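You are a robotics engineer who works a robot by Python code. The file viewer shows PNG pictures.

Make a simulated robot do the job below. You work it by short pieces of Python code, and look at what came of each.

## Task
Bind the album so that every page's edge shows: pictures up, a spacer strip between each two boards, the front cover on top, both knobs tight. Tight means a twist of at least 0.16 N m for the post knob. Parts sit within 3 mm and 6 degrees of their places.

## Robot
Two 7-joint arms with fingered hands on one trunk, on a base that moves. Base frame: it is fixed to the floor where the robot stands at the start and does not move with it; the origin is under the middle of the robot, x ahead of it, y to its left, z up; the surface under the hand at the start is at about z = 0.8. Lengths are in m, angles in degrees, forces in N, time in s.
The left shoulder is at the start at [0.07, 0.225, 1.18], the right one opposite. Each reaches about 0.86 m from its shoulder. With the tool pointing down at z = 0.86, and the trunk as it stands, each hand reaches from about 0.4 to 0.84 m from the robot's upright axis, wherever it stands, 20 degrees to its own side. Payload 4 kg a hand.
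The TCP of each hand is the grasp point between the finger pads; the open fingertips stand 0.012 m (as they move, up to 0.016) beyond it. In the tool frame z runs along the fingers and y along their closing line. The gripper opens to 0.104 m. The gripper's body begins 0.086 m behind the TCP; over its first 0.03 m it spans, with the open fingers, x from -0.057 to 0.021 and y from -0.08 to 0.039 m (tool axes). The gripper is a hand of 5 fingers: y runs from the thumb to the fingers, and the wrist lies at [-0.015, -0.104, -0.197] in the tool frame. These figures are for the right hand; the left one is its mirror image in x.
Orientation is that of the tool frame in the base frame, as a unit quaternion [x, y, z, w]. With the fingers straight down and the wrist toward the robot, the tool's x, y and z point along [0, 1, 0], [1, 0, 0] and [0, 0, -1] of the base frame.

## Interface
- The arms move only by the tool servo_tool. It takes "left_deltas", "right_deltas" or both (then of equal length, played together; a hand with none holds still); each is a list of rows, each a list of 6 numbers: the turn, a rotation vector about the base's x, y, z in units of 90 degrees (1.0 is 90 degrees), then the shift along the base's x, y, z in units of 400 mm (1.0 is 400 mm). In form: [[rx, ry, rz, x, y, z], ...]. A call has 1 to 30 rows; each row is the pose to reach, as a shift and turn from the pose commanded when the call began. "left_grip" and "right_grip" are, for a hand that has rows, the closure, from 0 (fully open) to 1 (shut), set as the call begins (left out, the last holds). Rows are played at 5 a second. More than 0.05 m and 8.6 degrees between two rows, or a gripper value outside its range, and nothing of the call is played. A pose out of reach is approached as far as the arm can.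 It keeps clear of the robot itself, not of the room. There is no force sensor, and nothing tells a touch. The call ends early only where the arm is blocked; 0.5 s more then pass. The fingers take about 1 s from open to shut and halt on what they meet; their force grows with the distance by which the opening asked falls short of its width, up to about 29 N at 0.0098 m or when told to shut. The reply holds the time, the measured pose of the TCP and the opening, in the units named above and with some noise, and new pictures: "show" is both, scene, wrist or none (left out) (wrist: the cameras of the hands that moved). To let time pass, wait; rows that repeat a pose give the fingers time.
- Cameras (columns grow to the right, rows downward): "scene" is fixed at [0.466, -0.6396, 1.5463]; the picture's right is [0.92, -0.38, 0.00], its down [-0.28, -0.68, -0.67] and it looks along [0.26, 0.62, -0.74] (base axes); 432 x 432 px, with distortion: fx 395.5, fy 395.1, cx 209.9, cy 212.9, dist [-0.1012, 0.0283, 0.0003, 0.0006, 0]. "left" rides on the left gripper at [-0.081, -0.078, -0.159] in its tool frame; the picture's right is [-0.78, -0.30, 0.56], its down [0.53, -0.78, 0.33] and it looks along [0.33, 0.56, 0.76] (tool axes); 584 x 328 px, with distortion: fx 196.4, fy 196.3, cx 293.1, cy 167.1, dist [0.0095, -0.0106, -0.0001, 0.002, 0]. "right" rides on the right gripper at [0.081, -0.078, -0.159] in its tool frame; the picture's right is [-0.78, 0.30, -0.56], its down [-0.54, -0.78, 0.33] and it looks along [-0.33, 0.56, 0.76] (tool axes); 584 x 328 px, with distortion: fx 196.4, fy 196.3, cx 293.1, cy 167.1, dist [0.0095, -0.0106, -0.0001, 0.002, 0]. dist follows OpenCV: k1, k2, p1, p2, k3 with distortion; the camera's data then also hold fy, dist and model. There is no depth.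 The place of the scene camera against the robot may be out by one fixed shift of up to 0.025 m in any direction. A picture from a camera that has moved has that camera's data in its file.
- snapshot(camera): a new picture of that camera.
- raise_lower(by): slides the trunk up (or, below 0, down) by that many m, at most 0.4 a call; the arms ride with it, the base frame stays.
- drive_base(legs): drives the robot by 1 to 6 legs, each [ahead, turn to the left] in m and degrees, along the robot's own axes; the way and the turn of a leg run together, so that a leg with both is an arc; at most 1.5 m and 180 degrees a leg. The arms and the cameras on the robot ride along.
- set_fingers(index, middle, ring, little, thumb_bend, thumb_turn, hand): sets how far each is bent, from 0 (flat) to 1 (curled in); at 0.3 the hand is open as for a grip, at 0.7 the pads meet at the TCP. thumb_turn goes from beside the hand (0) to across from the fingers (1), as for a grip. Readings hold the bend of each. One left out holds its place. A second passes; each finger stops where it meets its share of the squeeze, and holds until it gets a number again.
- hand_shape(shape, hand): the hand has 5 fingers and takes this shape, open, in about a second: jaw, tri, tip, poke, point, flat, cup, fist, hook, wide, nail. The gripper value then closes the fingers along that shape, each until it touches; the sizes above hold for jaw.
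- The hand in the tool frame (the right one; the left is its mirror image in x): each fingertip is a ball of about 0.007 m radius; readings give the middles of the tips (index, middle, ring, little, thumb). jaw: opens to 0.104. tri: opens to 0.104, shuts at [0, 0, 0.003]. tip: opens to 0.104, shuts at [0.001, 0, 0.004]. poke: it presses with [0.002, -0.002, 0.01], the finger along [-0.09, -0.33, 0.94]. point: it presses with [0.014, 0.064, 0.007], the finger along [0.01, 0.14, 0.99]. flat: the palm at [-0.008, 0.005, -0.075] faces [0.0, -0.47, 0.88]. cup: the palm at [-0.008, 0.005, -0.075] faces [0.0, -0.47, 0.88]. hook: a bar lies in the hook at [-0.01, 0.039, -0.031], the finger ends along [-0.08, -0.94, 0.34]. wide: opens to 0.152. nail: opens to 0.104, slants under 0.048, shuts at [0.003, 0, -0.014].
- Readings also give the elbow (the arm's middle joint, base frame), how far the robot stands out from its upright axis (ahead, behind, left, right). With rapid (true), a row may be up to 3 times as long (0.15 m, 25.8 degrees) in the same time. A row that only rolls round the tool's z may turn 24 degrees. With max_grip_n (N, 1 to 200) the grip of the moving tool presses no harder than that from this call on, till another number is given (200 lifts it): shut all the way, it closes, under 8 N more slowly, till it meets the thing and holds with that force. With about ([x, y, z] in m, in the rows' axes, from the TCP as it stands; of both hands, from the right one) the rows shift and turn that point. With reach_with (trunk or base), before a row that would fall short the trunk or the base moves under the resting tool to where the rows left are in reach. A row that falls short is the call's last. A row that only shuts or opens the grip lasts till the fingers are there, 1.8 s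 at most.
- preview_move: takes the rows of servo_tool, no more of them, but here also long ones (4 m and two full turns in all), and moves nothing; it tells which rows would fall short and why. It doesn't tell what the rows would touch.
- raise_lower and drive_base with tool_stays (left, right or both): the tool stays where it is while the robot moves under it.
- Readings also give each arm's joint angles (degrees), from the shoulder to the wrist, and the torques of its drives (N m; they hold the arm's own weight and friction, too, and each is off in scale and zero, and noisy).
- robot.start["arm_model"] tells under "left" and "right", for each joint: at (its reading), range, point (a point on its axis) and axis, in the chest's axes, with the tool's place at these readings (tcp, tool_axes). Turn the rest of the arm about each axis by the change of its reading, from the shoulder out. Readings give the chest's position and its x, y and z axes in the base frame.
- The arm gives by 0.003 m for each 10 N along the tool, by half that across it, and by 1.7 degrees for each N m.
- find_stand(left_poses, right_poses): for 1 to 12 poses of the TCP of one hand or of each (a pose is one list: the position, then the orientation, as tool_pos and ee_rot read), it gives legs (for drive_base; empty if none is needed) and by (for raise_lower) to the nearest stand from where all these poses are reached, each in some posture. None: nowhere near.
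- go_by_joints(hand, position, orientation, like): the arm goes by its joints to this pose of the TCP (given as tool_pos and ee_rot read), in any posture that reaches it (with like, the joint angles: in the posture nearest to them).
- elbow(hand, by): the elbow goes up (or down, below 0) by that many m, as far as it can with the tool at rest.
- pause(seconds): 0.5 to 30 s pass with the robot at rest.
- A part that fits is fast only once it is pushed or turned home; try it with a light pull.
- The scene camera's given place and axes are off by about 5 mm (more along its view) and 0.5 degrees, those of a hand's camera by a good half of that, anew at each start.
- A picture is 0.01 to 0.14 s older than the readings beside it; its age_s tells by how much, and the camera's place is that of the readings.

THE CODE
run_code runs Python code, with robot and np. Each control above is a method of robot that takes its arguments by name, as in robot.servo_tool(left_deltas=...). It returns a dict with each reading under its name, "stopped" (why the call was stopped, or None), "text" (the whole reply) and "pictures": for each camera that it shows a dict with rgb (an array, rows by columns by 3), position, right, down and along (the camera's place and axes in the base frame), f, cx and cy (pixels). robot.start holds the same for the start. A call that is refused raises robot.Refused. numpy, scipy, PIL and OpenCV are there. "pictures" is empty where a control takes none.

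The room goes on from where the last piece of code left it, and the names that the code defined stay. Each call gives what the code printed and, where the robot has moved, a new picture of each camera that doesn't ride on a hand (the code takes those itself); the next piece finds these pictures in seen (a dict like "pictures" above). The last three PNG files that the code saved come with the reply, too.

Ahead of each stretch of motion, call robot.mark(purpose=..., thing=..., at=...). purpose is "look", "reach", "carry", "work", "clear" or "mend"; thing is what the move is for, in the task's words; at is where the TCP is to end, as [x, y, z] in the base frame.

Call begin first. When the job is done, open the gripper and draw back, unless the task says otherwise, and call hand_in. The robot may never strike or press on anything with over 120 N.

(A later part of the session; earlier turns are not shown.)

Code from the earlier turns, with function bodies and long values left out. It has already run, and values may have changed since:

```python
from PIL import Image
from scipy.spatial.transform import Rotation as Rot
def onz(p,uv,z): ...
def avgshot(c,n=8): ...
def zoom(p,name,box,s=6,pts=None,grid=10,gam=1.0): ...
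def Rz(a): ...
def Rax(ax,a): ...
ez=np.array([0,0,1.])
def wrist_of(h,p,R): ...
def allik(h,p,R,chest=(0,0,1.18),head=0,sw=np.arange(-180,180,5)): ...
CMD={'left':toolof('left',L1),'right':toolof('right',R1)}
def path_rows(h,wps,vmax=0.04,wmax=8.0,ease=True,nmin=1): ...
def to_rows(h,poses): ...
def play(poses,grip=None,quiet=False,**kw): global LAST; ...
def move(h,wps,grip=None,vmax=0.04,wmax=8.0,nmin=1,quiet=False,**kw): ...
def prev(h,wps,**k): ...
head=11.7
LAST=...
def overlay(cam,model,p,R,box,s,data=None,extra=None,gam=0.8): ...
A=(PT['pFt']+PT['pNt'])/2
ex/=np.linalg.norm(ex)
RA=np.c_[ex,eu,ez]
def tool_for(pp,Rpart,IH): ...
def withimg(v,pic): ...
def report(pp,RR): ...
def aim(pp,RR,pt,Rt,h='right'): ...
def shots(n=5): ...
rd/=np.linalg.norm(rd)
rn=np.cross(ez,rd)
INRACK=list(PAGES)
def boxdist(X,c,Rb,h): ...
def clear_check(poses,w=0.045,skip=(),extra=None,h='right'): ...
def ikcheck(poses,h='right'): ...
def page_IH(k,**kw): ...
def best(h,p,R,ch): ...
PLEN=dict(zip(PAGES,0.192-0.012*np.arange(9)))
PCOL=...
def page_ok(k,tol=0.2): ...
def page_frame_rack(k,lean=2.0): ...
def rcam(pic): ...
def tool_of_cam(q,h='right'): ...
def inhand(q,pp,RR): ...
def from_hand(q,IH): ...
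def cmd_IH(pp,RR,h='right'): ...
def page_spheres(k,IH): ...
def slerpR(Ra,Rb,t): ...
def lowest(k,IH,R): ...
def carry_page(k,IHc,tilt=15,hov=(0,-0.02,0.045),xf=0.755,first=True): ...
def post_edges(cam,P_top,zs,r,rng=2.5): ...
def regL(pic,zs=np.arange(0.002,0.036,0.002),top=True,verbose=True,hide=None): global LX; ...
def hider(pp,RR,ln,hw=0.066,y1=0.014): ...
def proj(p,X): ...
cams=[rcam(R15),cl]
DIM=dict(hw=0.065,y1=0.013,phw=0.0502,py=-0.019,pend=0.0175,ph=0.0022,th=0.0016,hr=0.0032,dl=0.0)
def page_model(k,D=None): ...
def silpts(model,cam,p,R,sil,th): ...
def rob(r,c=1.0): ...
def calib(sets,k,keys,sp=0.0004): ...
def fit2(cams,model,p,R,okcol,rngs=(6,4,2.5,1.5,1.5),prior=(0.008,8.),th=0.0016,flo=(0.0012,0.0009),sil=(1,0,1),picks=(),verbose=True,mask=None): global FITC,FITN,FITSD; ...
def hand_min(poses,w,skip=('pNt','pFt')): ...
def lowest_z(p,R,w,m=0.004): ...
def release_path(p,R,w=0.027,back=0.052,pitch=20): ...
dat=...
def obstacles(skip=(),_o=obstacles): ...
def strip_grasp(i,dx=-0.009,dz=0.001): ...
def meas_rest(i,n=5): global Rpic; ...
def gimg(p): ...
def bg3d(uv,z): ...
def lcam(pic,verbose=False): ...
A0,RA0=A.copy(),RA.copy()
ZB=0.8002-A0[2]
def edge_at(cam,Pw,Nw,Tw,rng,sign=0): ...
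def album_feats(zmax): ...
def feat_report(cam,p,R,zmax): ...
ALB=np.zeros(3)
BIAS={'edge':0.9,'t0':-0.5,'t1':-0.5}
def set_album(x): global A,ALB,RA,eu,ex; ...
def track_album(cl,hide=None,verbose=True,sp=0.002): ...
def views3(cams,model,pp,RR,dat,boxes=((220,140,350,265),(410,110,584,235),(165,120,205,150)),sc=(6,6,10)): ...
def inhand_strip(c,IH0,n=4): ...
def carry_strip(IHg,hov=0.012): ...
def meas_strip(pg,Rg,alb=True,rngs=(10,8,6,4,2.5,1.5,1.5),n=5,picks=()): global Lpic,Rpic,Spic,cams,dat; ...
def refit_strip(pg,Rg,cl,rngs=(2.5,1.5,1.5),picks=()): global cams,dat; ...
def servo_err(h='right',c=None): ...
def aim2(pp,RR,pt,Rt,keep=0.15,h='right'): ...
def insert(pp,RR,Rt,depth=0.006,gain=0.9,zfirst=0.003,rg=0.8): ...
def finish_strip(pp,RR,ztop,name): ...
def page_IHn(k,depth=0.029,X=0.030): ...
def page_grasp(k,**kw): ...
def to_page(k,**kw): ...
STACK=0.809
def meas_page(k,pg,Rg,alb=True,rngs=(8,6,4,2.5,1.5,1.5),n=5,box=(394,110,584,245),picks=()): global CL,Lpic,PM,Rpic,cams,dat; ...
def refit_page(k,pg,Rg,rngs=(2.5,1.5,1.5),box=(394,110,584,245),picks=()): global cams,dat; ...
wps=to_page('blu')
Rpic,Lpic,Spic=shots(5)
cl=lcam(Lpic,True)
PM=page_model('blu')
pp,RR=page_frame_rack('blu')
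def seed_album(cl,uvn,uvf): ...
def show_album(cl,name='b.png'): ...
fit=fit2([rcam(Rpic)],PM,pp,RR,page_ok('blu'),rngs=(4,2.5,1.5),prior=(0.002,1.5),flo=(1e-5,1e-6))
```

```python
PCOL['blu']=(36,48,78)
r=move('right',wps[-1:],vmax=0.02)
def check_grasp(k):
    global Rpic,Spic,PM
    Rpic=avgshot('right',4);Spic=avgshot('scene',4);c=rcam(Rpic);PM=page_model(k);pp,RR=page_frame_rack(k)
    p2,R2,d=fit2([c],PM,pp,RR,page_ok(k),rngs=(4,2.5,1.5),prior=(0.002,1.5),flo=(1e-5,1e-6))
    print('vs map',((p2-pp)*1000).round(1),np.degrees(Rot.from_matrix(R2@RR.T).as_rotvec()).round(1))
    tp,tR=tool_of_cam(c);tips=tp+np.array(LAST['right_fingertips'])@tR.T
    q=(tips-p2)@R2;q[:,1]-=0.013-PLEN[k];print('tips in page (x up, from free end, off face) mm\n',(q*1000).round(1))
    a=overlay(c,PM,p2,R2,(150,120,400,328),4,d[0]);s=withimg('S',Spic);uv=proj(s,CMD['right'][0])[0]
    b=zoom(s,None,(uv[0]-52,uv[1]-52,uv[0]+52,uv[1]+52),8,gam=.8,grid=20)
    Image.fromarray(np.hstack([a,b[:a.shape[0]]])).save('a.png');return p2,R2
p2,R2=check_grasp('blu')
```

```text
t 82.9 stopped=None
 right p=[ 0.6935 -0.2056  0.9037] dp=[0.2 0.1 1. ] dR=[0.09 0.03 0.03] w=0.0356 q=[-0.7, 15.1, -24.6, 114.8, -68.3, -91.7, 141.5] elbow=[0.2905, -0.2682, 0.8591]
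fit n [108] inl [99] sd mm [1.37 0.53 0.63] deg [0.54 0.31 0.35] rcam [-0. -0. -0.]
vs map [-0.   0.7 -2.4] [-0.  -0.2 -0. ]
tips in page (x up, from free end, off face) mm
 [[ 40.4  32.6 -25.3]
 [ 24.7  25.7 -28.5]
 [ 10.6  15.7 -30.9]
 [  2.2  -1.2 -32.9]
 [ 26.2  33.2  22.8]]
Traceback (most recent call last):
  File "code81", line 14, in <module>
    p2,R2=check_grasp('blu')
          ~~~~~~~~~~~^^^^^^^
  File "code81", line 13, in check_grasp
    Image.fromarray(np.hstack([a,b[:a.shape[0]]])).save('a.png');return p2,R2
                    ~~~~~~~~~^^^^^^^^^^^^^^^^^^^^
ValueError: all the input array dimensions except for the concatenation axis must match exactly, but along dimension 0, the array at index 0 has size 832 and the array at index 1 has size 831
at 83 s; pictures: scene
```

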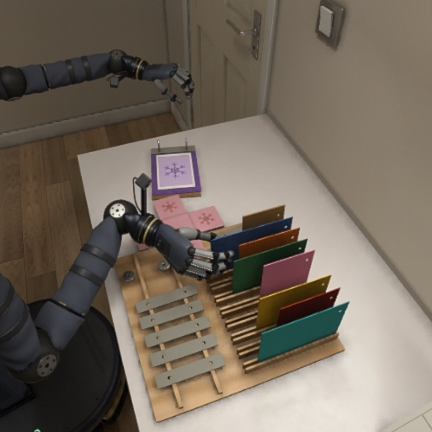

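```python
def hcat(ims,name):
    H=max(i.shape[0] for i in ims);Image.fromarray(np.hstack([np.pad(i,((0,H-i.shape[0]),(0,0),(0,0))) for i in ims])).save(name)
def check_grasp(k):
    global Rpic,Spic,PM
    Rpic=avgshot('right',4);Spic=avgshot('scene',4);c=rcam(Rpic);PM=page_model(k);pp,RR=page_frame_rack(k)
    p2,R2,d=fit2([c],PM,pp,RR,page_ok(k),rngs=(4,2.5,1.5),prior=(0.002,1.5),flo=(1e-5,1e-6))
    print('vs map',((p2-pp)*1000).round(1),np.degrees(Rot.from_matrix(R2@RR.T).as_rotvec()).round(1))
    tp,tR=tool_of_cam(c);tips=tp+np.array(LAST['right_fingertips'])@tR.T
    q=(tips-p2)@R2;q[:,1]-=0.013-PLEN[k];print('tips in page (x up, from free end, off face) mm\n',(q*1000).round(1))
    a=overlay(c,PM,p2,R2,(150,120,400,328),4,d[0]);s=withimg('S',Spic);uv=proj(s,CMD['right'][0])[0]
    b=zoom(s,None,(uv[0]-52,uv[1]-52,uv[0]+52,uv[1]+52),8,gam=.8,grid=20)
    hcat([a,b],'a.png');return p2,R2
def page_inhand(k,IH0,rngs=(8,6,4,2.5,1.5,1.5),prior=(0.004,5)):
    global Rpic,Spic,PM
    Rpic=avgshot('right',4);Spic=avgshot('scene',4);c=rcam(Rpic);s=withimg('S',Spic);PM=page_model(k)
    pp,RR,d=fit2([c,s],PM,*from_hand(c,IH0),page_ok(k),rngs=rngs,prior=prior,sil=(1,1),flo=(0.0005,0.0004))
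    IH=inhand(FITC[0],pp,RR);print('in hand vs guess: grip pt mm',((IH[0]+IH[1]@[0.03,0.042-PLEN[k],0]-IH0[0]-IH0[1]@[0.03,0.042-PLEN[k],0])*1000).round(1),'rot(page axes)',np.degrees(Rot.from_matrix(IH0[1].T@IH[1]).as_rotvec()).round(1))
    a=overlay(FITC[0],PM,pp,RR,(150,120,400,328),4,d[0]);uv=proj(s,pp+RR@[0,-PLEN[k]/2,0])[0]
    b=overlay(s,PM,pp,RR,(uv[0]-60,uv[1]-52,uv[0]+60,uv[1]+52),8,d[1]);hcat([a,b],'a.png')
    return pp,RR,IH
robot.mark(purpose='carry',thing='blue page',at=tool_for(A,RA,page_IHn('blu'))[0].tolist())
r=play({'right':[CMD['right']]},{'right':1.0},max_grip_n=20)
print(r['right_bend'],r['right_fingertips'])
pp,RR,IH=page_inhand('blu',page_IHn('blu'))
print('vs rack',((pp-page_frame_rack('blu')[0])*1000).round(1),np.degrees(Rot.from_matrix(RR@page_frame_rack('blu')[1].T).as_rotvec()).round(1))
```

```text
t 85.2 stopped=None
 right p=[ 0.694  -0.206   0.9029] dp=[ 0.7 -0.3  0.2] dR=[-0.07  0.05  0.06] w=0.0000 q=[-0.7, 15.2, -24.6, 114.9, -68.3, -91.7, 141.4] elbow=[0.2905, -0.2682, 0.8591]
[0.7, 0.7, 0.71, 0.71, 0.71, 1.0] [[0.0041, 0.0082, 0.0035], [-0.0108, 0.0064, 0.0041], [-0.0273, 0.004, 0.0009], [-0.0426, 0.004, -0.0128], [0.0015, -0.006, 0.0026]]
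fit n [143, 69] inl [129, 68] sd mm [0.65 0.45 0.5 ] deg [0.23 0.19 0.19] rcam [ 0.  0. -0.]
in hand vs guess: grip pt mm [-1.5  4.1  1.1] rot(page axes) [-0.5  2.1 -0.7]
vs rack [-0.8 -4.1 -0.6] [ 2.1 -0.6 -0.6]
at 85 s; pictures: scene, a.png
```

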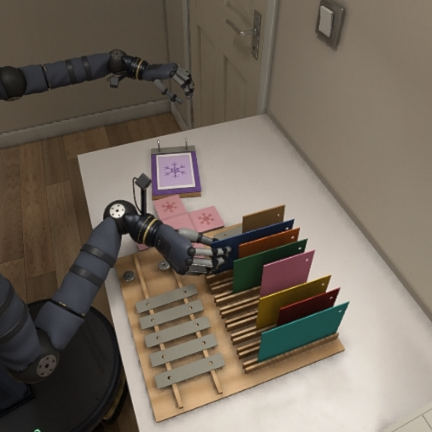

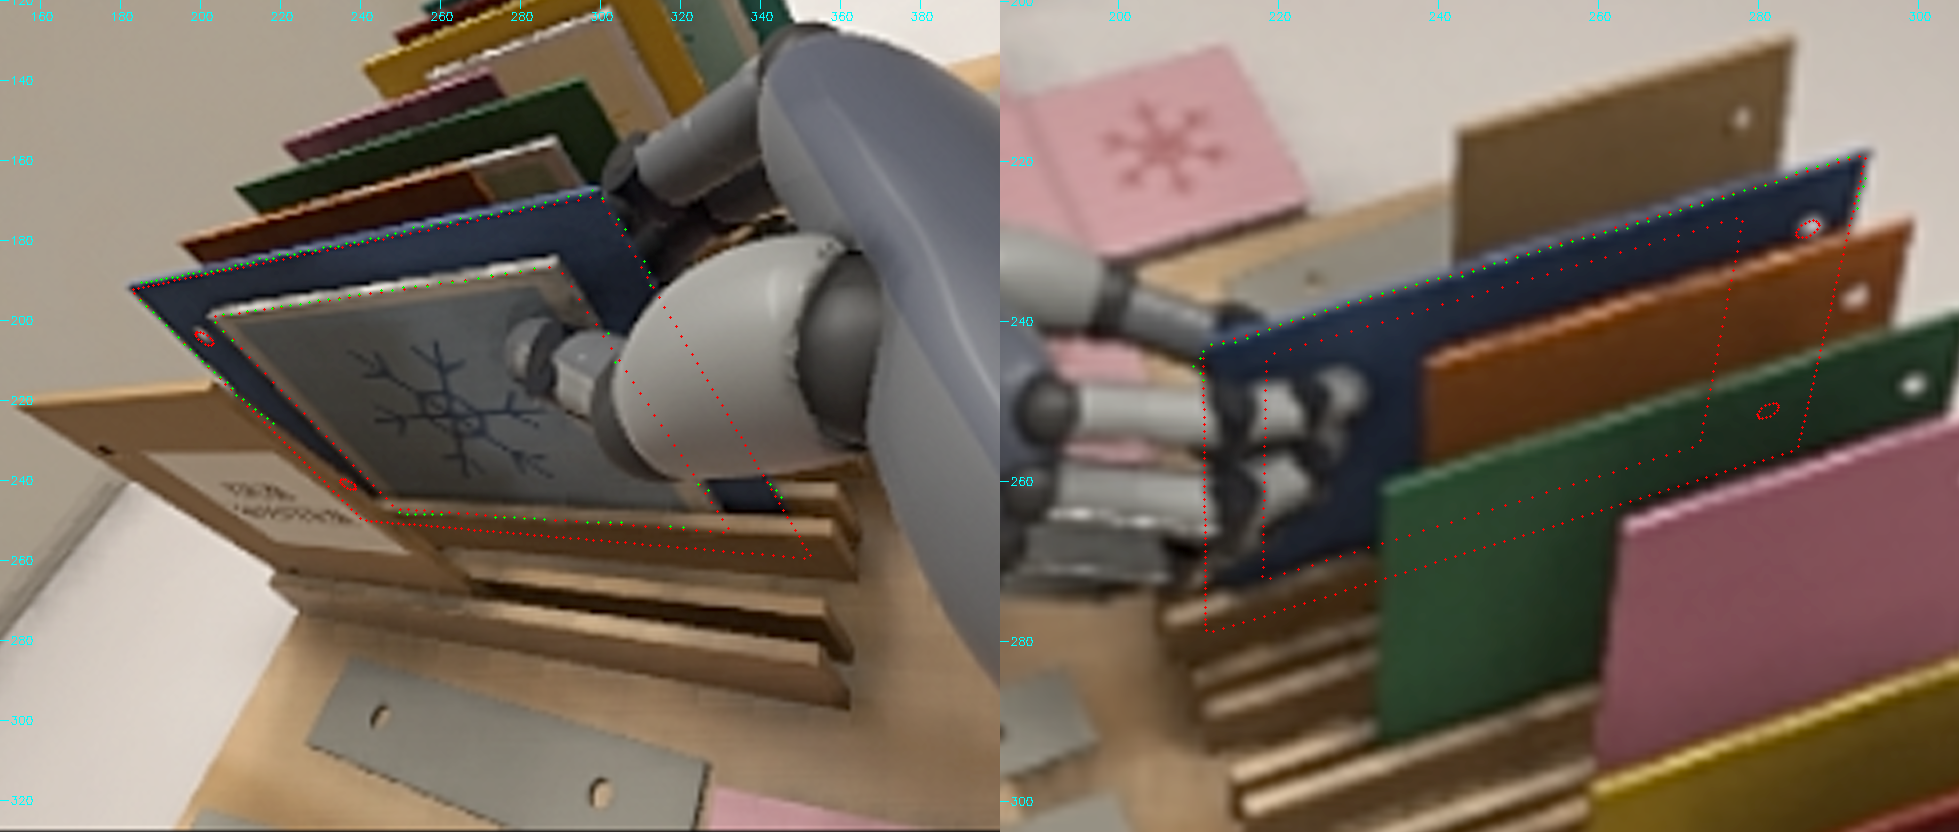

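```python
p,R=CMD['right']
r=move('right',[(p+[0,0,0.035],R)],vmax=0.012)
pp,RR,IH=page_inhand('blu',IH)
print('vs rack',((pp-page_frame_rack('blu')[0])*1000).round(1),np.degrees(Rot.from_matrix(RR@page_frame_rack('blu')[1].T).as_rotvec()).round(1))
IHc=cmd_IH(pp,RR);INRACK.remove('blu')
wps=carry_page('blu',IHc,first=False);ps=path_rows('right',wps)
clear_check(ps,0.002);clear_check(ps,0,extra=page_spheres('blu',IHc));prev('right',wps)
for w in wps: print(np.round(w[0],4))
```

```text
t 86.5 stopped=None
 right p=[ 0.6944 -0.206   0.9387] dp=[ 1.1 -0.3  1. ] dR=[0.09 0.03 0.03] w=0.0000 q=[1.4, 15.3, -24.2, 119.6, -67.1, -93.8, 135.2] elbow=[0.2993, -0.2634, 0.8586]
fit n [201, 83] inl [186, 47] sd mm [0.55 0.42 0.51] deg [0.17 0.16 0.12] rcam [0.2 0.  0.1]
in hand vs guess: grip pt mm [ 0.9 -0.4  0.7] rot(page axes) [-3.   2.   1.4]
vs rack [-0.2 -9.6 31.3] [ 4.3  0.6 -3.5]
clear {'gr': (0.023, 0), 'or': (0.013, 0)}
clear {'or': (0.017, 0), 'cov': (0.029, 4), 'slots': (0.024, 0)}
18 rows: right hand would fall short: row 11, 12, 13, 14, 15, 16, 17, 18 (row 11: the arm would meet the robot's body; short by 0.008 m and 4.0 degrees; another posture of the arm reaches the last pose; with reach_with the robot looks for a place from which the rows are in reach)
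right fingertips at the last pose, as now bent (base frame): [[0.727, 0.092, 0.922], [0.709, 0.091, 0.922], [0.693, 0.087, 0.924], [0.678, 0.074, 0.926], [0.719, 0.095, 0.935]]
[ 0.7393 -0.2068  1.0411]
[ 0.755  -0.2074  1.0641]
[ 0.77   -0.1174  1.0973]
[ 0.77   -0.0574  1.0701]
[0.7242 0.0553 0.9647]
[0.7192 0.0903 0.9297]
at 87 s; pictures: scene, a.png
```

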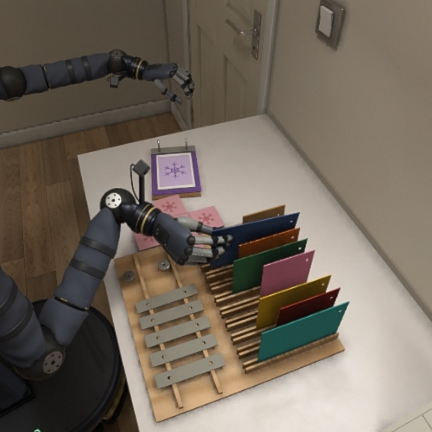

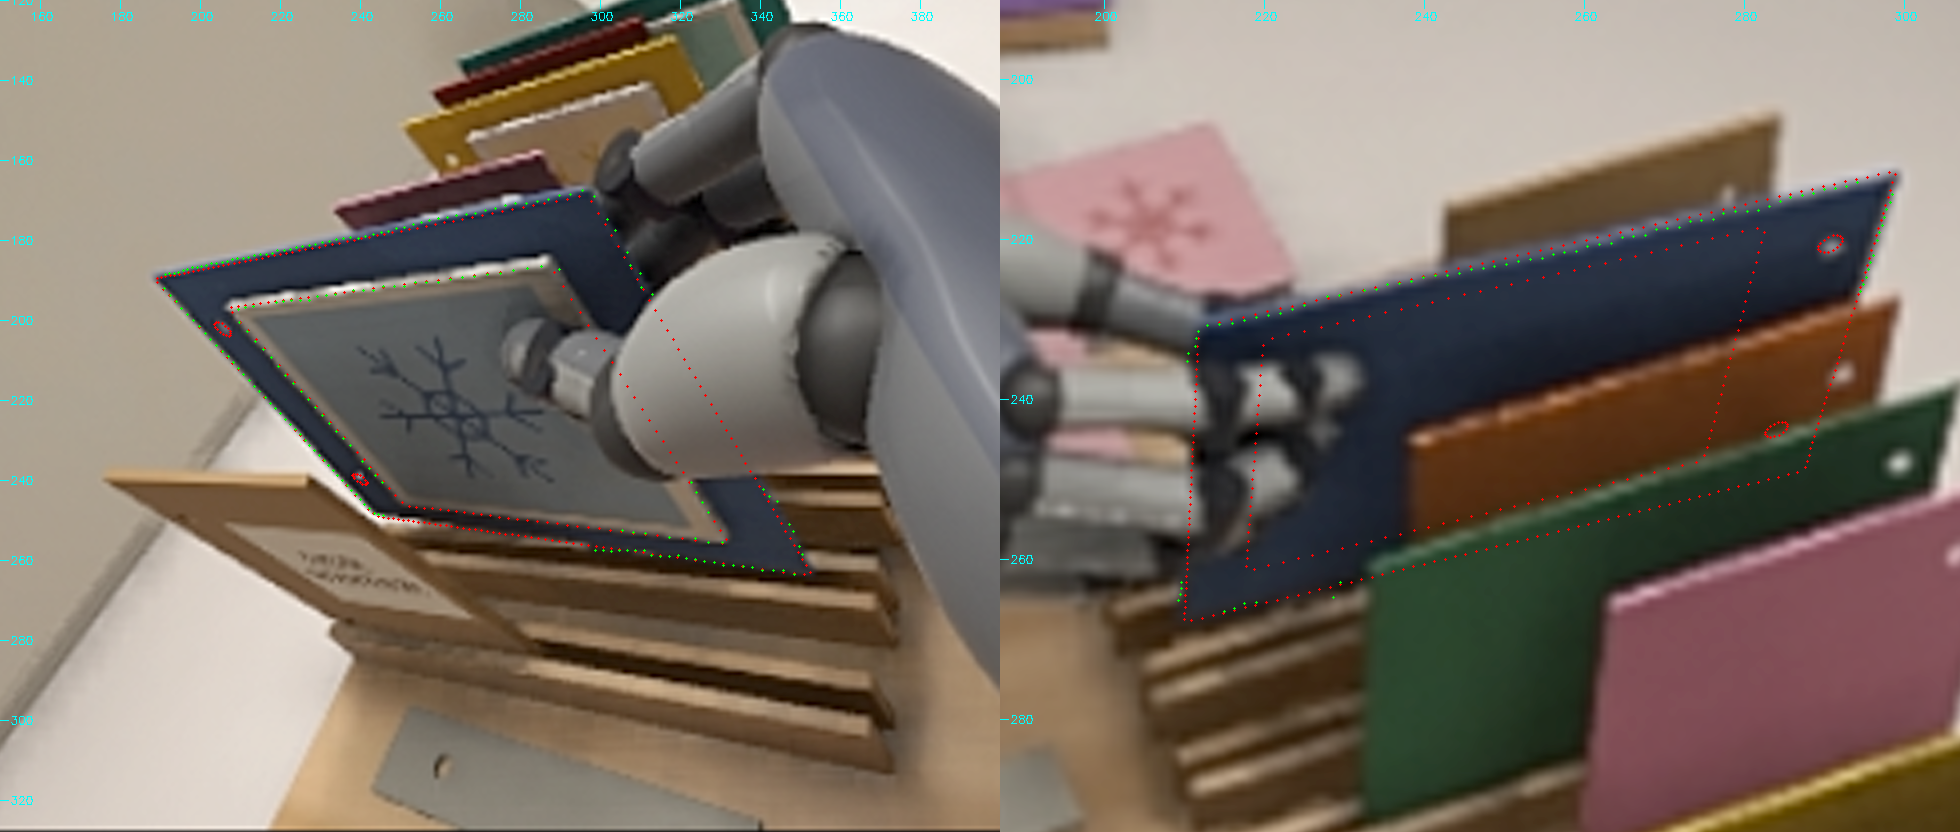

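```python
def prevq(h,wps,**k):
    ps=path_rows(h,wps,**k); idx=np.unique(np.linspace(0,len(ps)-1,min(30,len(ps))).round().astype(int))
    r=robot.preview_move(**{h+'_deltas':to_rows(h,[ps[i] for i in idx])}); t=r['text'].split('\n')[0]
    return ('short' not in t),len(ps),t[:170]
def carry_page(k,IHc,tilt=15,hov=(0,-0.02,0.045),xf=0.755,first=False,xm=0.77,fs=(0.3,0.62),ys=(-0.21,-0.09),dz=0.0):
    p,R=CMD['right']; Rup=np.c_[ez,rd,rn]; Rt=Rup@IHc[1].T
    ctr=page_frame_rack(k,0)[0]-0.002*rn
    t1=tool_for(np.r_[ctr[:2],0],Rup,IHc)[0]
    ph,Rh=tool_for(A+RA@np.array(hov),RA@Rax([1,0,0],-tilt),IHc)
    zc=0.939+0.02-lowest(k,IHc,Rt); x1=max(t1[0],xf); d=(x1-t1[0])*rd/rd[0]
    w=[(np.r_[t1[:2],p[2]+0.02],Rt)] if first else []
    w+=[(np.r_[(t1+0.75*d)[:2],zc-0.015],Rt),(np.r_[(t1+d)[:2],zc+0.008],Rt)]
    y0=t1[1]+d[1]
    for j,(f,y,x) in enumerate(((fs[0],max(y0+0.09,ys[0]),max(xm,x1+0.015)),(fs[1],max(y0+0.15,ys[1]),xm))):
        Rm=slerpR(Rt,Rh,f); w.append((np.r_[x,y,0.939+(0.028 if j==0 else 0.015)+dz-lowest(k,IHc,Rm)],Rm))
    return w+[(ph+[0.005+(xm-0.77)*0.5,-0.035,0.035],slerpR(Rt,Rh,0.94)),(ph,Rh)]
for kw in [dict(),dict(xm=0.79),dict(xm=0.81),dict(fs=(0.4,0.75)),dict(fs=(0.5,0.85)),dict(fs=(0.5,0.85),xm=0.79),dict(fs=(0.6,0.95),xm=0.78),dict(fs=(0.2,0.5)),dict(dz=0.03)]:
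    print(kw,prevq('right',carry_page('blu',IHc,**kw)))
for i,(p,R) in enumerate(ps): print(i+1,p.round(3),wrist_of('right',p,R).round(3))
```

```text
{} (False, 18, "right hand would fall short: row 11, 12, 13, 14, 15, 16, 17, 18 (row 11: the arm would meet the robot's body; short by 0.008 m and 4.0 degrees; another posture of the arm")
{'xm': 0.79} (False, 18, "right hand would fall short: row 12, 13, 14, 15, 16, 17, 18 (row 12: the arm would meet the robot's body; short by 0.015 m and 6.0 degrees; another posture of the arm rea")
{'xm': 0.81} (False, 19, "right hand would fall short: row 13, 14, 15, 16, 17, 18, 19 (row 13: the arm would meet the robot's body; short by 0.007 m and 2.0 degrees; another posture of the arm rea")
{'fs': (0.4, 0.75)} (False, 19, "right hand would fall short: row 11, 12, 13, 14, 15, 16, 17, 18, 19 (row 11: the arm would meet the robot's body; short by 0.009 m and 4.0 degrees; another posture of the")
{'fs': (0.5, 0.85)} (False, 20, "right hand would fall short: row 11, 12, 13, 14, 15, 16, 17, 18, 19, 20 (row 11: the arm would meet the robot's body; short by 0.008 m and 4.0 degrees; another posture of")
{'fs': (0.5, 0.85), 'xm': 0.79} (False, 21, "right hand would fall short: row 12, 13, 14, 15, 16, 17, 18, 19, 20, 21 (row 12: the arm would meet the robot's body; short by 0.005 m and 2.0 degrees; another posture of")
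{'fs': (0.6, 0.95), 'xm': 0.78} (False, 21, "right hand would fall short: row 12, 13, 14, 15, 16, 17, 18, 19, 20, 21 (row 12: the arm would meet the robot's body; short by 0.015 m and 9.0 degrees; another posture of")
{'fs': (0.2, 0.5)} (False, 18, "right hand would fall short: row 11, 12, 13, 14, 15, 16, 17, 18 (row 11: the arm would meet the robot's body; short by 0.013 m and 5.0 degrees; another posture of the arm")
{'dz': 0.03} (False, 19, "right hand would fall short: row 11, 12, 13, 14, 15, 16, 17, 18, 19 (row 11: the arm would meet the robot's body; short by 0.012 m and 6.0 degrees; another posture of the")
1 [ 0.701 -0.206  0.956] [ 0.525 -0.072  0.983]
2 [ 0.717 -0.206  0.992] [ 0.538 -0.076  1.017]
3 [ 0.734 -0.207  1.028] [ 0.552 -0.079  1.05 ]
4 [ 0.753 -0.203  1.062] [ 0.569 -0.08   1.088]
5 [ 0.759 -0.181  1.074] [ 0.571 -0.072  1.126]
6 [ 0.763 -0.158  1.082] [ 0.574 -0.067  1.159]
7 [ 0.767 -0.135  1.091] [ 0.58  -0.064  1.191]
8 [ 0.77  -0.115  1.095] [ 0.589 -0.066  1.216]
9 [ 0.77 -0.1   1.09] [ 0.598 -0.074  1.229]
10 [ 0.77  -0.086  1.083] [ 0.609 -0.083  1.238]
11 [ 0.77  -0.072  1.077] [ 0.623 -0.093  1.244]
12 [ 0.769 -0.056  1.068] [ 0.639 -0.101  1.244]
13 [ 0.76  -0.032  1.046] [ 0.648 -0.1    1.227]
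14 [ 0.749 -0.005  1.021] [ 0.658 -0.097  1.203]
15 [0.738 0.021 0.996] [ 0.669 -0.091  1.176]
16 [0.727 0.048 0.971] [ 0.681 -0.084  1.145]
17 [0.721 0.076 0.944] [ 0.692 -0.069  1.11 ]
18 [0.719 0.09  0.93 ] [ 0.697 -0.06   1.093]
at 87 s; pictures: scene
```

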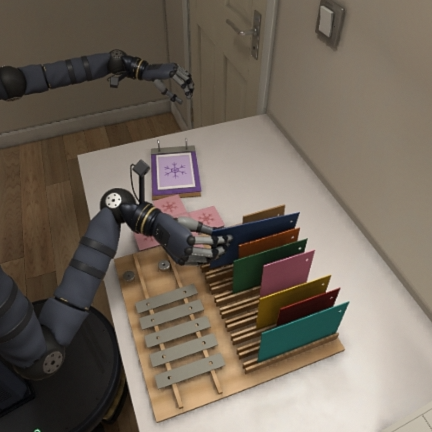

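```python
ch=np.array(LAST['chest position'])
def qpath(ps,sws=(-15,-30,-45,-60,-80),step=2):
    for i in list(range(0,len(ps),step))+[len(ps)-1]:
        o=[x for x in allik('right',*ps[i],ch,head,sw=sws) if x[3][5]<0]
        print(i+1,' | '.join('%d: %s'%(x[0],np.round(x[3]).astype(int).tolist()) for x in o))
qpath([CMD['right']]+ps)
```

```text
1 -15: [0, 13, -22, 120, -69, -91, 134] | -30: [6, 24, -32, 120, -61, -103, 140] | -45: [15, 34, -45, 120, -52, -114, 148]
3 -15: [7, 12, -19, 122, -66, -89, 124] | -30: [12, 23, -28, 122, -59, -101, 130] | -45: [20, 34, -40, 122, -50, -112, 138]
5 -15: [19, 10, -16, 123, -59, -90, 111] | -30: [23, 22, -25, 123, -52, -101, 119] | -45: [31, 33, -36, 123, -43, -111, 128]
7 -15: [30, 8, -16, 123, -44, -104, 102] | -30: [35, 20, -25, 123, -34, -113, 114]
9 -80: [83, 47, -74, 120, 34, -114, 166]
11 -60: [65, 41, -48, 116, 35, -114, 152] | -80: [85, 49, -73, 116, 49, -102, 165]
13 -45: [57, 33, -32, 111, 41, -113, 142] | -60: [66, 42, -47, 111, 52, -104, 152] | -80: [86, 50, -74, 111, 63, -90, 161]
15 -30: [46, 22, -21, 107, 41, -113, 136] | -45: [52, 32, -33, 107, 52, -104, 144] | -60: [62, 41, -48, 107, 62, -93, 151] | -80: [81, 49, -75, 107, 73, -78, 158]
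17 -15: [38, 10, -12, 101, 41, -111, 126] | -30: [42, 20, -23, 101, 52, -103, 135] | -45: [48, 30, -35, 101, 62, -93, 142] | -60: [57, 38, -51, 101, 71, -82, 146] | -80: [75, 45, -76, 101, 82, -66, 150]
19 -15: [36, 8, -15, 94, 45, -103, 124] | -30: [40, 18, -26, 94, 56, -95, 132] | -45: [46, 27, -39, 94, 66, -85, 137] | -60: [55, 34, -54, 94, 75, -74, 141] | -80: [71, 40, -78, 94, 88, -59, 143]
19 -15: [36, 8, -15, 94, 45, -103, 124] | -30: [40, 18, -26, 94, 56, -95, 132] | -45: [46, 27, -39, 94, 66, -85, 137] | -60: [55, 34, -54, 94, 75, -74, 141] | -80: [71, 40, -78, 94, 88, -59, 143]
at 87 s; pictures: none, as the robot has not moved
```

```python
def Rpage(fy,fr,tilt):
    p0=np.degrees(np.arctan2(rd[1],rd[0]))-90;p1=np.degrees(np.arctan2(ex[1],ex[0]))
    return Rz(p0+(p1-p0)*fy)@Rax([1,0,0],-tilt)@Rax([0,1,0],-90*(1-fr))
def carry_page(k,IHc,tilt=15,hov=(0,-0.02,0.045),xf=0.735,xm=0.76,fy=(0.45,0.85),fr=(0.15,0.6),tl=(0,3),ys=(-0.21,-0.08)):
    p,R=CMD['right']; Rup=np.c_[ez,rd,rn]; Rt=Rup@IHc[1].T
    ctr=page_frame_rack(k,0)[0]-0.002*rn
    t1=tool_for(np.r_[ctr[:2],0],Rup,IHc)[0]
    ph,Rh=tool_for(A+RA@np.array(hov),RA@Rax([1,0,0],-tilt),IHc)
    ztop=0.939 if INRACK else 0.84
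    zc=ztop+0.016-lowest(k,IHc,Rt); x1=max(t1[0],xf); d=(x1-t1[0])*rd/rd[0]
    w=[(np.r_[(t1+0.75*d)[:2],zc-0.012],Rt),(np.r_[(t1+d)[:2],zc+0.008],Rt)]
    y0=t1[1]+d[1]
    for j,(y,x) in enumerate(((max(y0+0.06,ys[0]),max(xm-0.01,x1)),(max(y0+0.14,ys[1]),xm))):
        Rm=Rpage(fy[j],fr[j],tl[j])@IHc[1].T; w.append((np.r_[x,y,ztop+(0.024 if j==0 else 0.012)-lowest(k,IHc,Rm)],Rm))
    return w+[(ph+[0.005,-0.035,0.035],Rpage(1,0.94,tilt*0.9)@IHc[1].T),(ph,Rh)]
for kw in [dict(),dict(fy=(0.5,0.95),fr=(0.1,0.5)),dict(fy=(0.35,0.8),fr=(0.2,0.65),tl=(-5,0))]:
    wps=carry_page('blu',IHc,**kw);ps=path_rows('right',wps)
    print(kw,prevq('right',wps));clear_check(ps,0.002);clear_check(ps,0,extra=page_spheres('blu',IHc));qpath(ps,sws=(-20,-35,-50),step=3)
```

```text
{} (True, 20, 'every row is in reach')
clear {'gr': (0.024, 0), 'or': (0.015, 0)}
clear {'or': (0.017, 0), 'cov': (0.022, 4), 'slots': (0.025, 0)}
1 -20: [4, 16, -24, 121, -66, -95, 132] | -35: [10, 27, -35, 121, -58, -106, 139]
4 -20: [16, 15, -19, 127, -56, -93, 113] | -35: [22, 27, -28, 127, -48, -104, 122] | -50: [31, 38, -40, 127, -39, -113, 132]
7 -20: [13, 18, -10, 134, -27, -82, 109] | -35: [17, 31, -18, 134, -24, -88, 122] | -50: [23, 43, -29, 134, -18, -93, 135]
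10 -20: [17, 20, -3, 132, 4, -84, 106] | -35: [18, 33, -10, 132, 7, -82, 120] | -50: [23, 46, -20, 132, 10, -80, 134]
13 -20: [23, 22, 1, 122, 31, -89, 106] | -35: [24, 35, -8, 122, 36, -81, 118] | -50: [27, 47, -18, 122, 41, -73, 128]
16 -20: [31, 19, -6, 111, 44, -98, 114] | -35: [34, 31, -17, 111, 52, -88, 123] | -50: [39, 42, -29, 111, 60, -78, 130]
19 -20: [37, 12, -17, 96, 50, -102, 126] | -35: [41, 22, -29, 96, 60, -93, 132] | -50: [48, 31, -42, 96, 70, -82, 137]
20 -20: [37, 11, -18, 94, 49, -101, 127] | -35: [41, 21, -30, 94, 60, -92, 134] | -50: [48, 29, -44, 94, 69, -81, 138]
{'fy': (0.5, 0.95), 'fr': (0.1, 0.5)} (True, 22, 'every row is in reach')
clear {'gr': (0.024, 0), 'or': (0.014, 0)}
clear {'or': (0.017, 0), 'cov': (0.023, 4), 'slots': (0.024, 0)}
1 -20: [4, 16, -24, 121, -66, -95, 132] | -35: [10, 27, -35, 121, -58, -106, 139]
4 -20: [16, 15, -19, 127, -57, -93, 113] | -35: [22, 27, -29, 127, -50, -104, 122] | -50: [31, 38, -41, 127, -40, -114, 132]
7 -20: [11, 18, -10, 134, -31, -79, 107] | -35: [15, 31, -18, 134, -28, -86, 120] | -50: [22, 43, -29, 134, -23, -92, 133]
10 -20: [13, 20, -1, 133, 1, -75, 99] | -35: [14, 33, -8, 133, 2, -75, 113] | -50: [18, 46, -18, 133, 3, -74, 128]
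13 -20: [20, 22, 2, 125, 28, -83, 95] | -35: [21, 35, -5, 125, 32, -76, 107] | -50: [24, 48, -15, 125, 35, -68, 119]
16 -20: [28, 22, -1, 114, 44, -91, 100] | -35: [29, 34, -11, 114, 51, -81, 109] | -50: [34, 46, -23, 114, 57, -71, 116]
19 -20: [35, 17, -11, 105, 47, -101, 117] | -35: [38, 28, -22, 105, 57, -92, 125] | -50: [45, 38, -35, 105, 65, -81, 131]
22 -20: [37, 11, -18, 94, 49, -101, 127] | -35: [41, 21, -30, 94, 60, -92, 134] | -50: [48, 29, -44, 94, 69, -81, 138]
22 -20: [37, 11, -18, 94, 49, -101, 127] | -35: [41, 21, -30, 94, 60, -92, 134] | -50: [48, 29, -44, 94, 69, -81, 138]
{'fy': (0.35, 0.8), 'fr': (0.2, 0.65), 'tl': (-5, 0)} (True, 20, 'every row is in reach')
clear {'gr': (0.024, 0), 'or': (0.015, 0)}
clear {'or': (0.017, 0), 'cov': (0.024, 4), 'slots': (0.025, 0)}
1 -20: [4, 16, -24, 121, -66, -95, 132] | -35: [10, 27, -35, 121, -58, -106, 139]
4 -20: [17, 15, -19, 127, -56, -94, 114] | -35: [22, 27, -29, 127, -49, -104, 123] | -50: [31, 38, -41, 127, -39, -114, 133]
7 -20: [14, 17, -13, 133, -31, -83, 118] | -35: [18, 30, -21, 133, -27, -90, 130] | -50: [25, 42, -33, 133, -21, -96, 143]
10 -20: [16, 19, -5, 132, -1, -84, 116] | -35: [18, 32, -13, 132, 3, -84, 130] | -50: [23, 45, -23, 132, 7, -83, 144]
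13 -20: [20, 21, 0, 123, 28, -86, 113] | -35: [21, 34, -8, 123, 33, -79, 125] | -50: [24, 46, -18, 123, 37, -71, 136]
16 -20: [29, 20, -6, 111, 44, -95, 117] | -35: [31, 31, -16, 111, 52, -86, 125] | -50: [37, 42, -28, 111, 59, -75, 133]
19 -20: [37, 12, -17, 96, 50, -102, 126] | -35: [41, 22, -29, 96, 60, -93, 132] | -50: [48, 31, -42, 96, 70, -82, 137]
20 -20: [37, 11, -18, 94, 49, -101, 127] | -35: [41, 21, -30, 94, 60, -92, 134] | -50: [48, 29, -44, 94, 69, -81, 138]
at 87 s; pictures: scene
```

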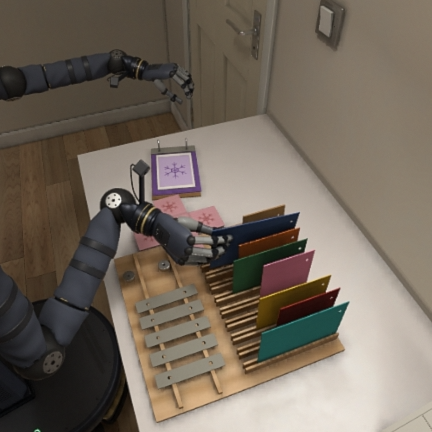

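```python
wps=carry_page('blu',IHc)
r=move('right',wps)
p,R=CMD['right'];pg,Rg=p+R@IHc[0],R@IHc[1]
pp,RR=meas_page('blu',pg,Rg,rngs=(12,10,8,6,4,2.5,1.5,1.5),box=(394,60,584,245))
```

```text
t 91.0 stopped=None
 right p=[0.7179 0.0899 0.9308] dp=[-1.3 -0.4  1.1] dR=[ 0.1  -0.26  0.17] w=0.0000 q=[37.4, 13.6, -21.2, 94.6, 51.6, -98.5, 128.9] elbow=[0.4839, -0.2166, 0.9359]
album mm [1.52 4.51] deg -1.93 sd [0.18 0.15] {'p0-1': (-0.25, 25), 'p0+1': (-0.32, 28), 'p1-1': (0.0, 26), 'p1+1': (0.2, 33), 't1': (-0.22, 7), 'edge': (0.13, 48)}
fit n [199, 162] inl [178, 147] sd mm [0.21 0.43 0.25] deg [0.09 0.1  0.1 ] rcam [-1.4 -0.5  0.2]
near hole [  2.31 -21.91  36.02] far hole [  2.17 -21.22  40.71] rot deg (about ex,u,z) [-17.3   -3.41  -0.02]
at 91 s; pictures: scene, a.png
```

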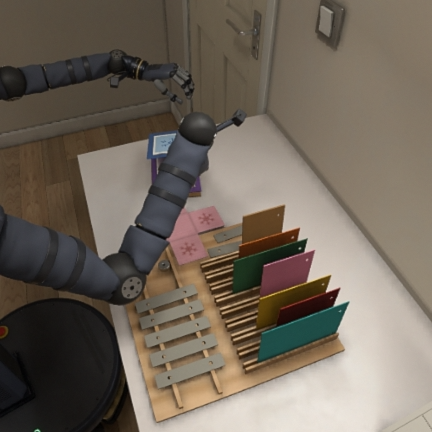

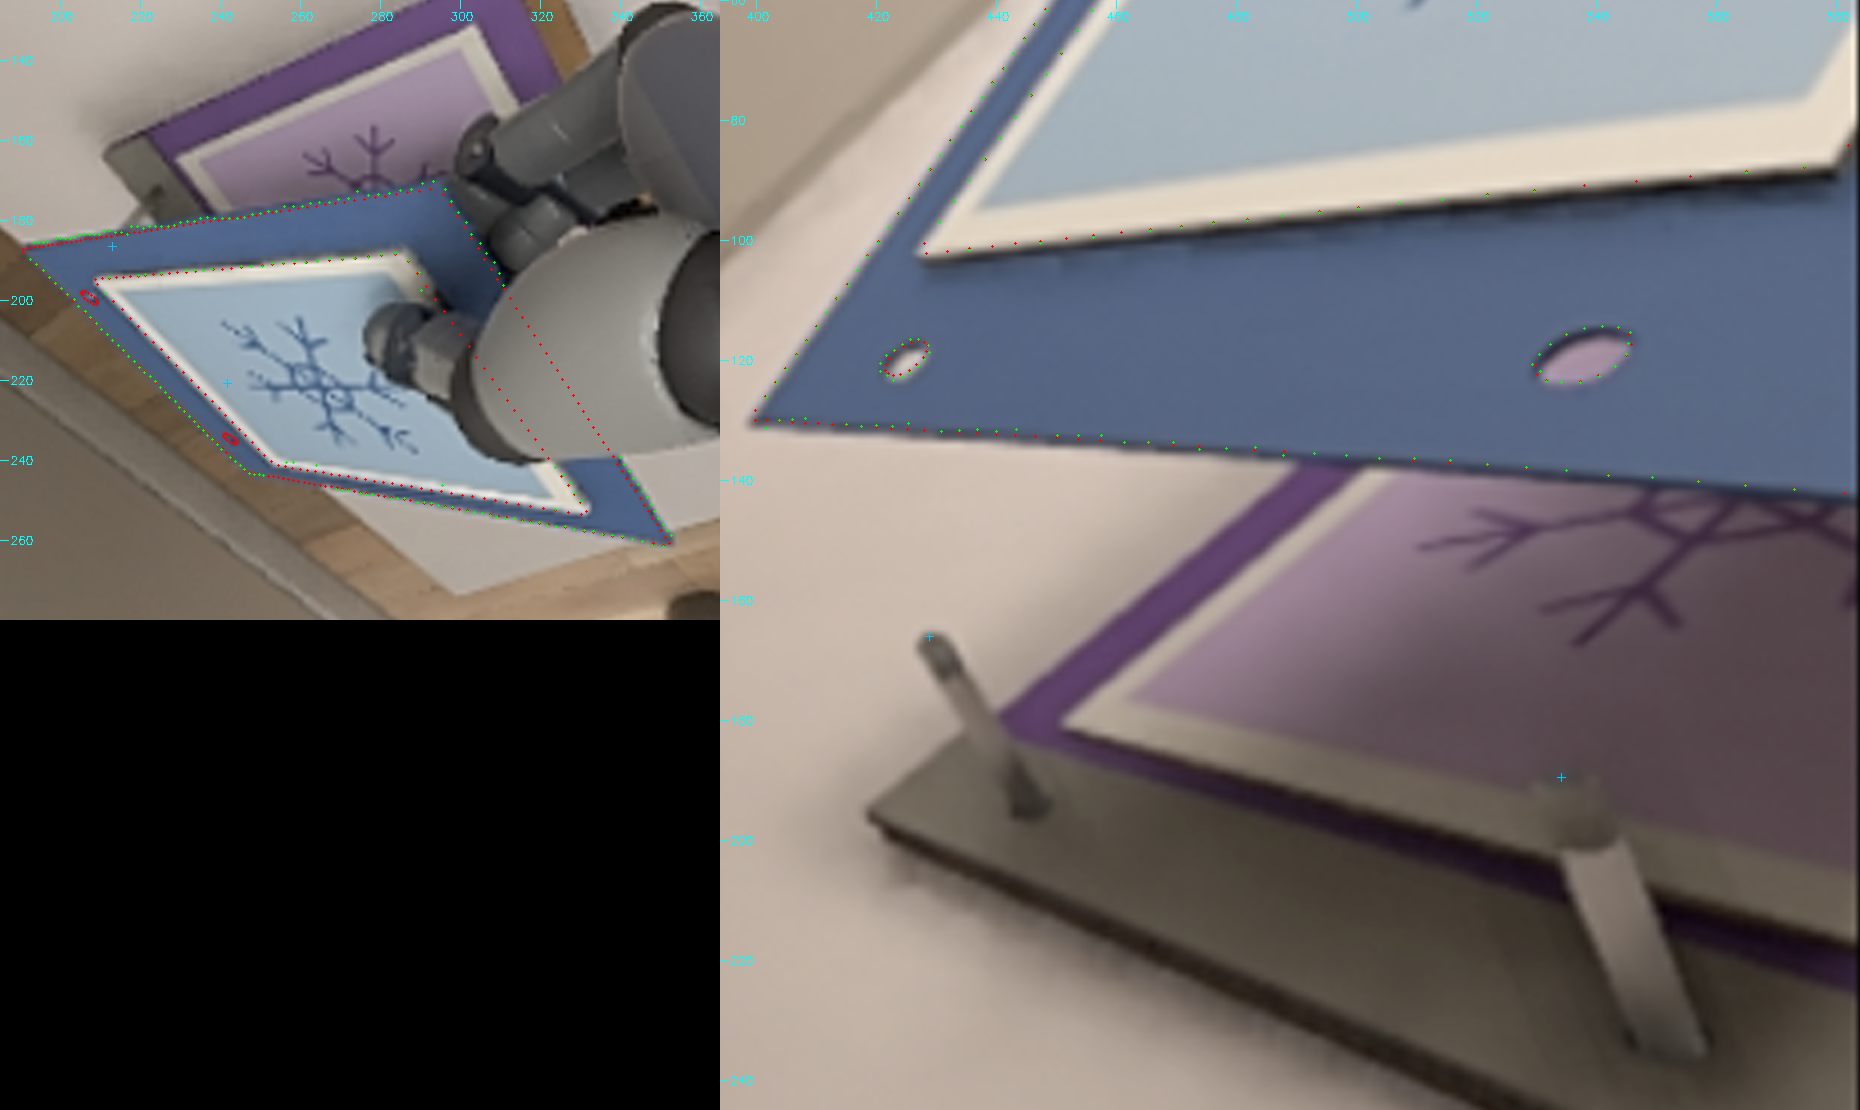

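```python
PCOL['blu']=(50,64,98)
Rt=RA@Rax([1,0,0],-10);pt=A+[0,0,0.006]
r=move('right',[aim2(pp,RR,pt,Rt,keep=0.6)],vmax=0.015,wmax=4)
pp,RR=meas_page('blu',pt,Rt)
```

```text
servo err [-0.9 -0.5  0.6]
t 92.4 stopped=None
 right p=[0.7221 0.1065 0.8791] dp=[-0.7 -0.3  0.6] dR=[ 0.01  0.02 -0.2 ] w=0.0000 q=[31.2, 11.4, -18.9, 88.1, 53.4, -87.7, 121.2] elbow=[0.4516, -0.2123, 0.9098]
album mm [1.43 4.47] deg -2.02 sd [0.2  0.16] {'p0-1': (-0.45, 14), 'p0+1': (-0.41, 9), 'edge': (-0.06, 46)}
fit n [198, 198] inl [186, 172] sd mm [0.2  0.35 0.3 ] deg [0.08 0.1  0.08] rcam [0.4 0.9 0.5]
near hole [-0.14  0.3   5.78] far hole [-0.15  0.37  5.3 ] rot deg (about ex,u,z) [-10.46   0.35   0.08]
at 92 s; pictures: scene, a.png
```

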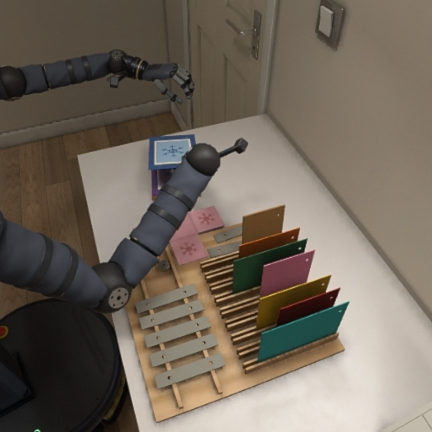

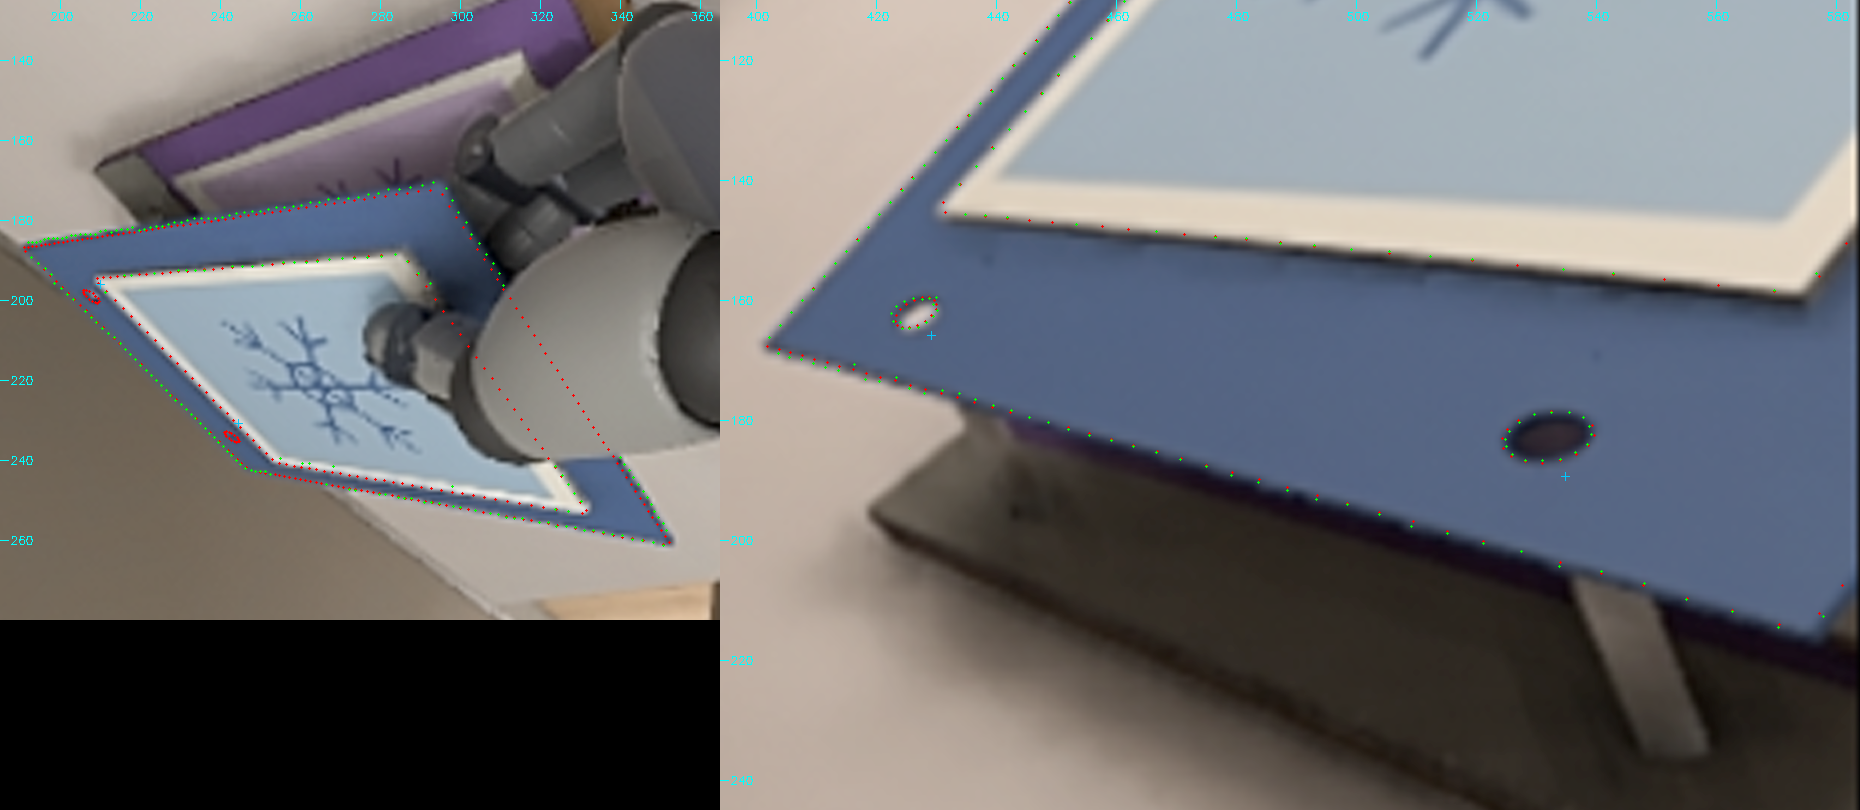

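```python
pt=np.r_[(pp+(A-pp)*0.5)[:2],A[2]-0.0055];Rt=slerpR(RR,RA@Rax([1,0,0],-10.4),0.6)
r=move('right',[aim(pp,RR,pt,Rt)],vmax=0.004)
pp,RR=meas_page('blu',pt,Rt)
```

```text
t 93.7 stopped=None
 right p=[0.7234 0.1079 0.8681] dp=[0.7 1.3 0.6] dR=[-0.05  0.25 -0.02] w=0.0000 q=[30.5, 11.2, -19.1, 86.9, 53.1, -86.4, 120.0] elbow=[0.4458, -0.2114, 0.9119]
album mm [1.9  4.69] deg -1.95 sd [0.2  0.17] {'p0-1': (0.02, 3), 'p1-1': (-0.34, 4), 't1': (-1.34, 2), 'edge': (0.37, 47)}
fit n [177, 189] inl [128, 171] sd mm [0.19 0.31 0.33] deg [0.1  0.14 0.08] rcam [ 0.2  1.3 -0.8]
near hole [  6.31   0.48 -20.71] far hole [ 4.75  0.66 -4.99] rot deg (about ex,u,z) [-12.43 -11.3   -1.11]
at 94 s; pictures: scene, a.png
```

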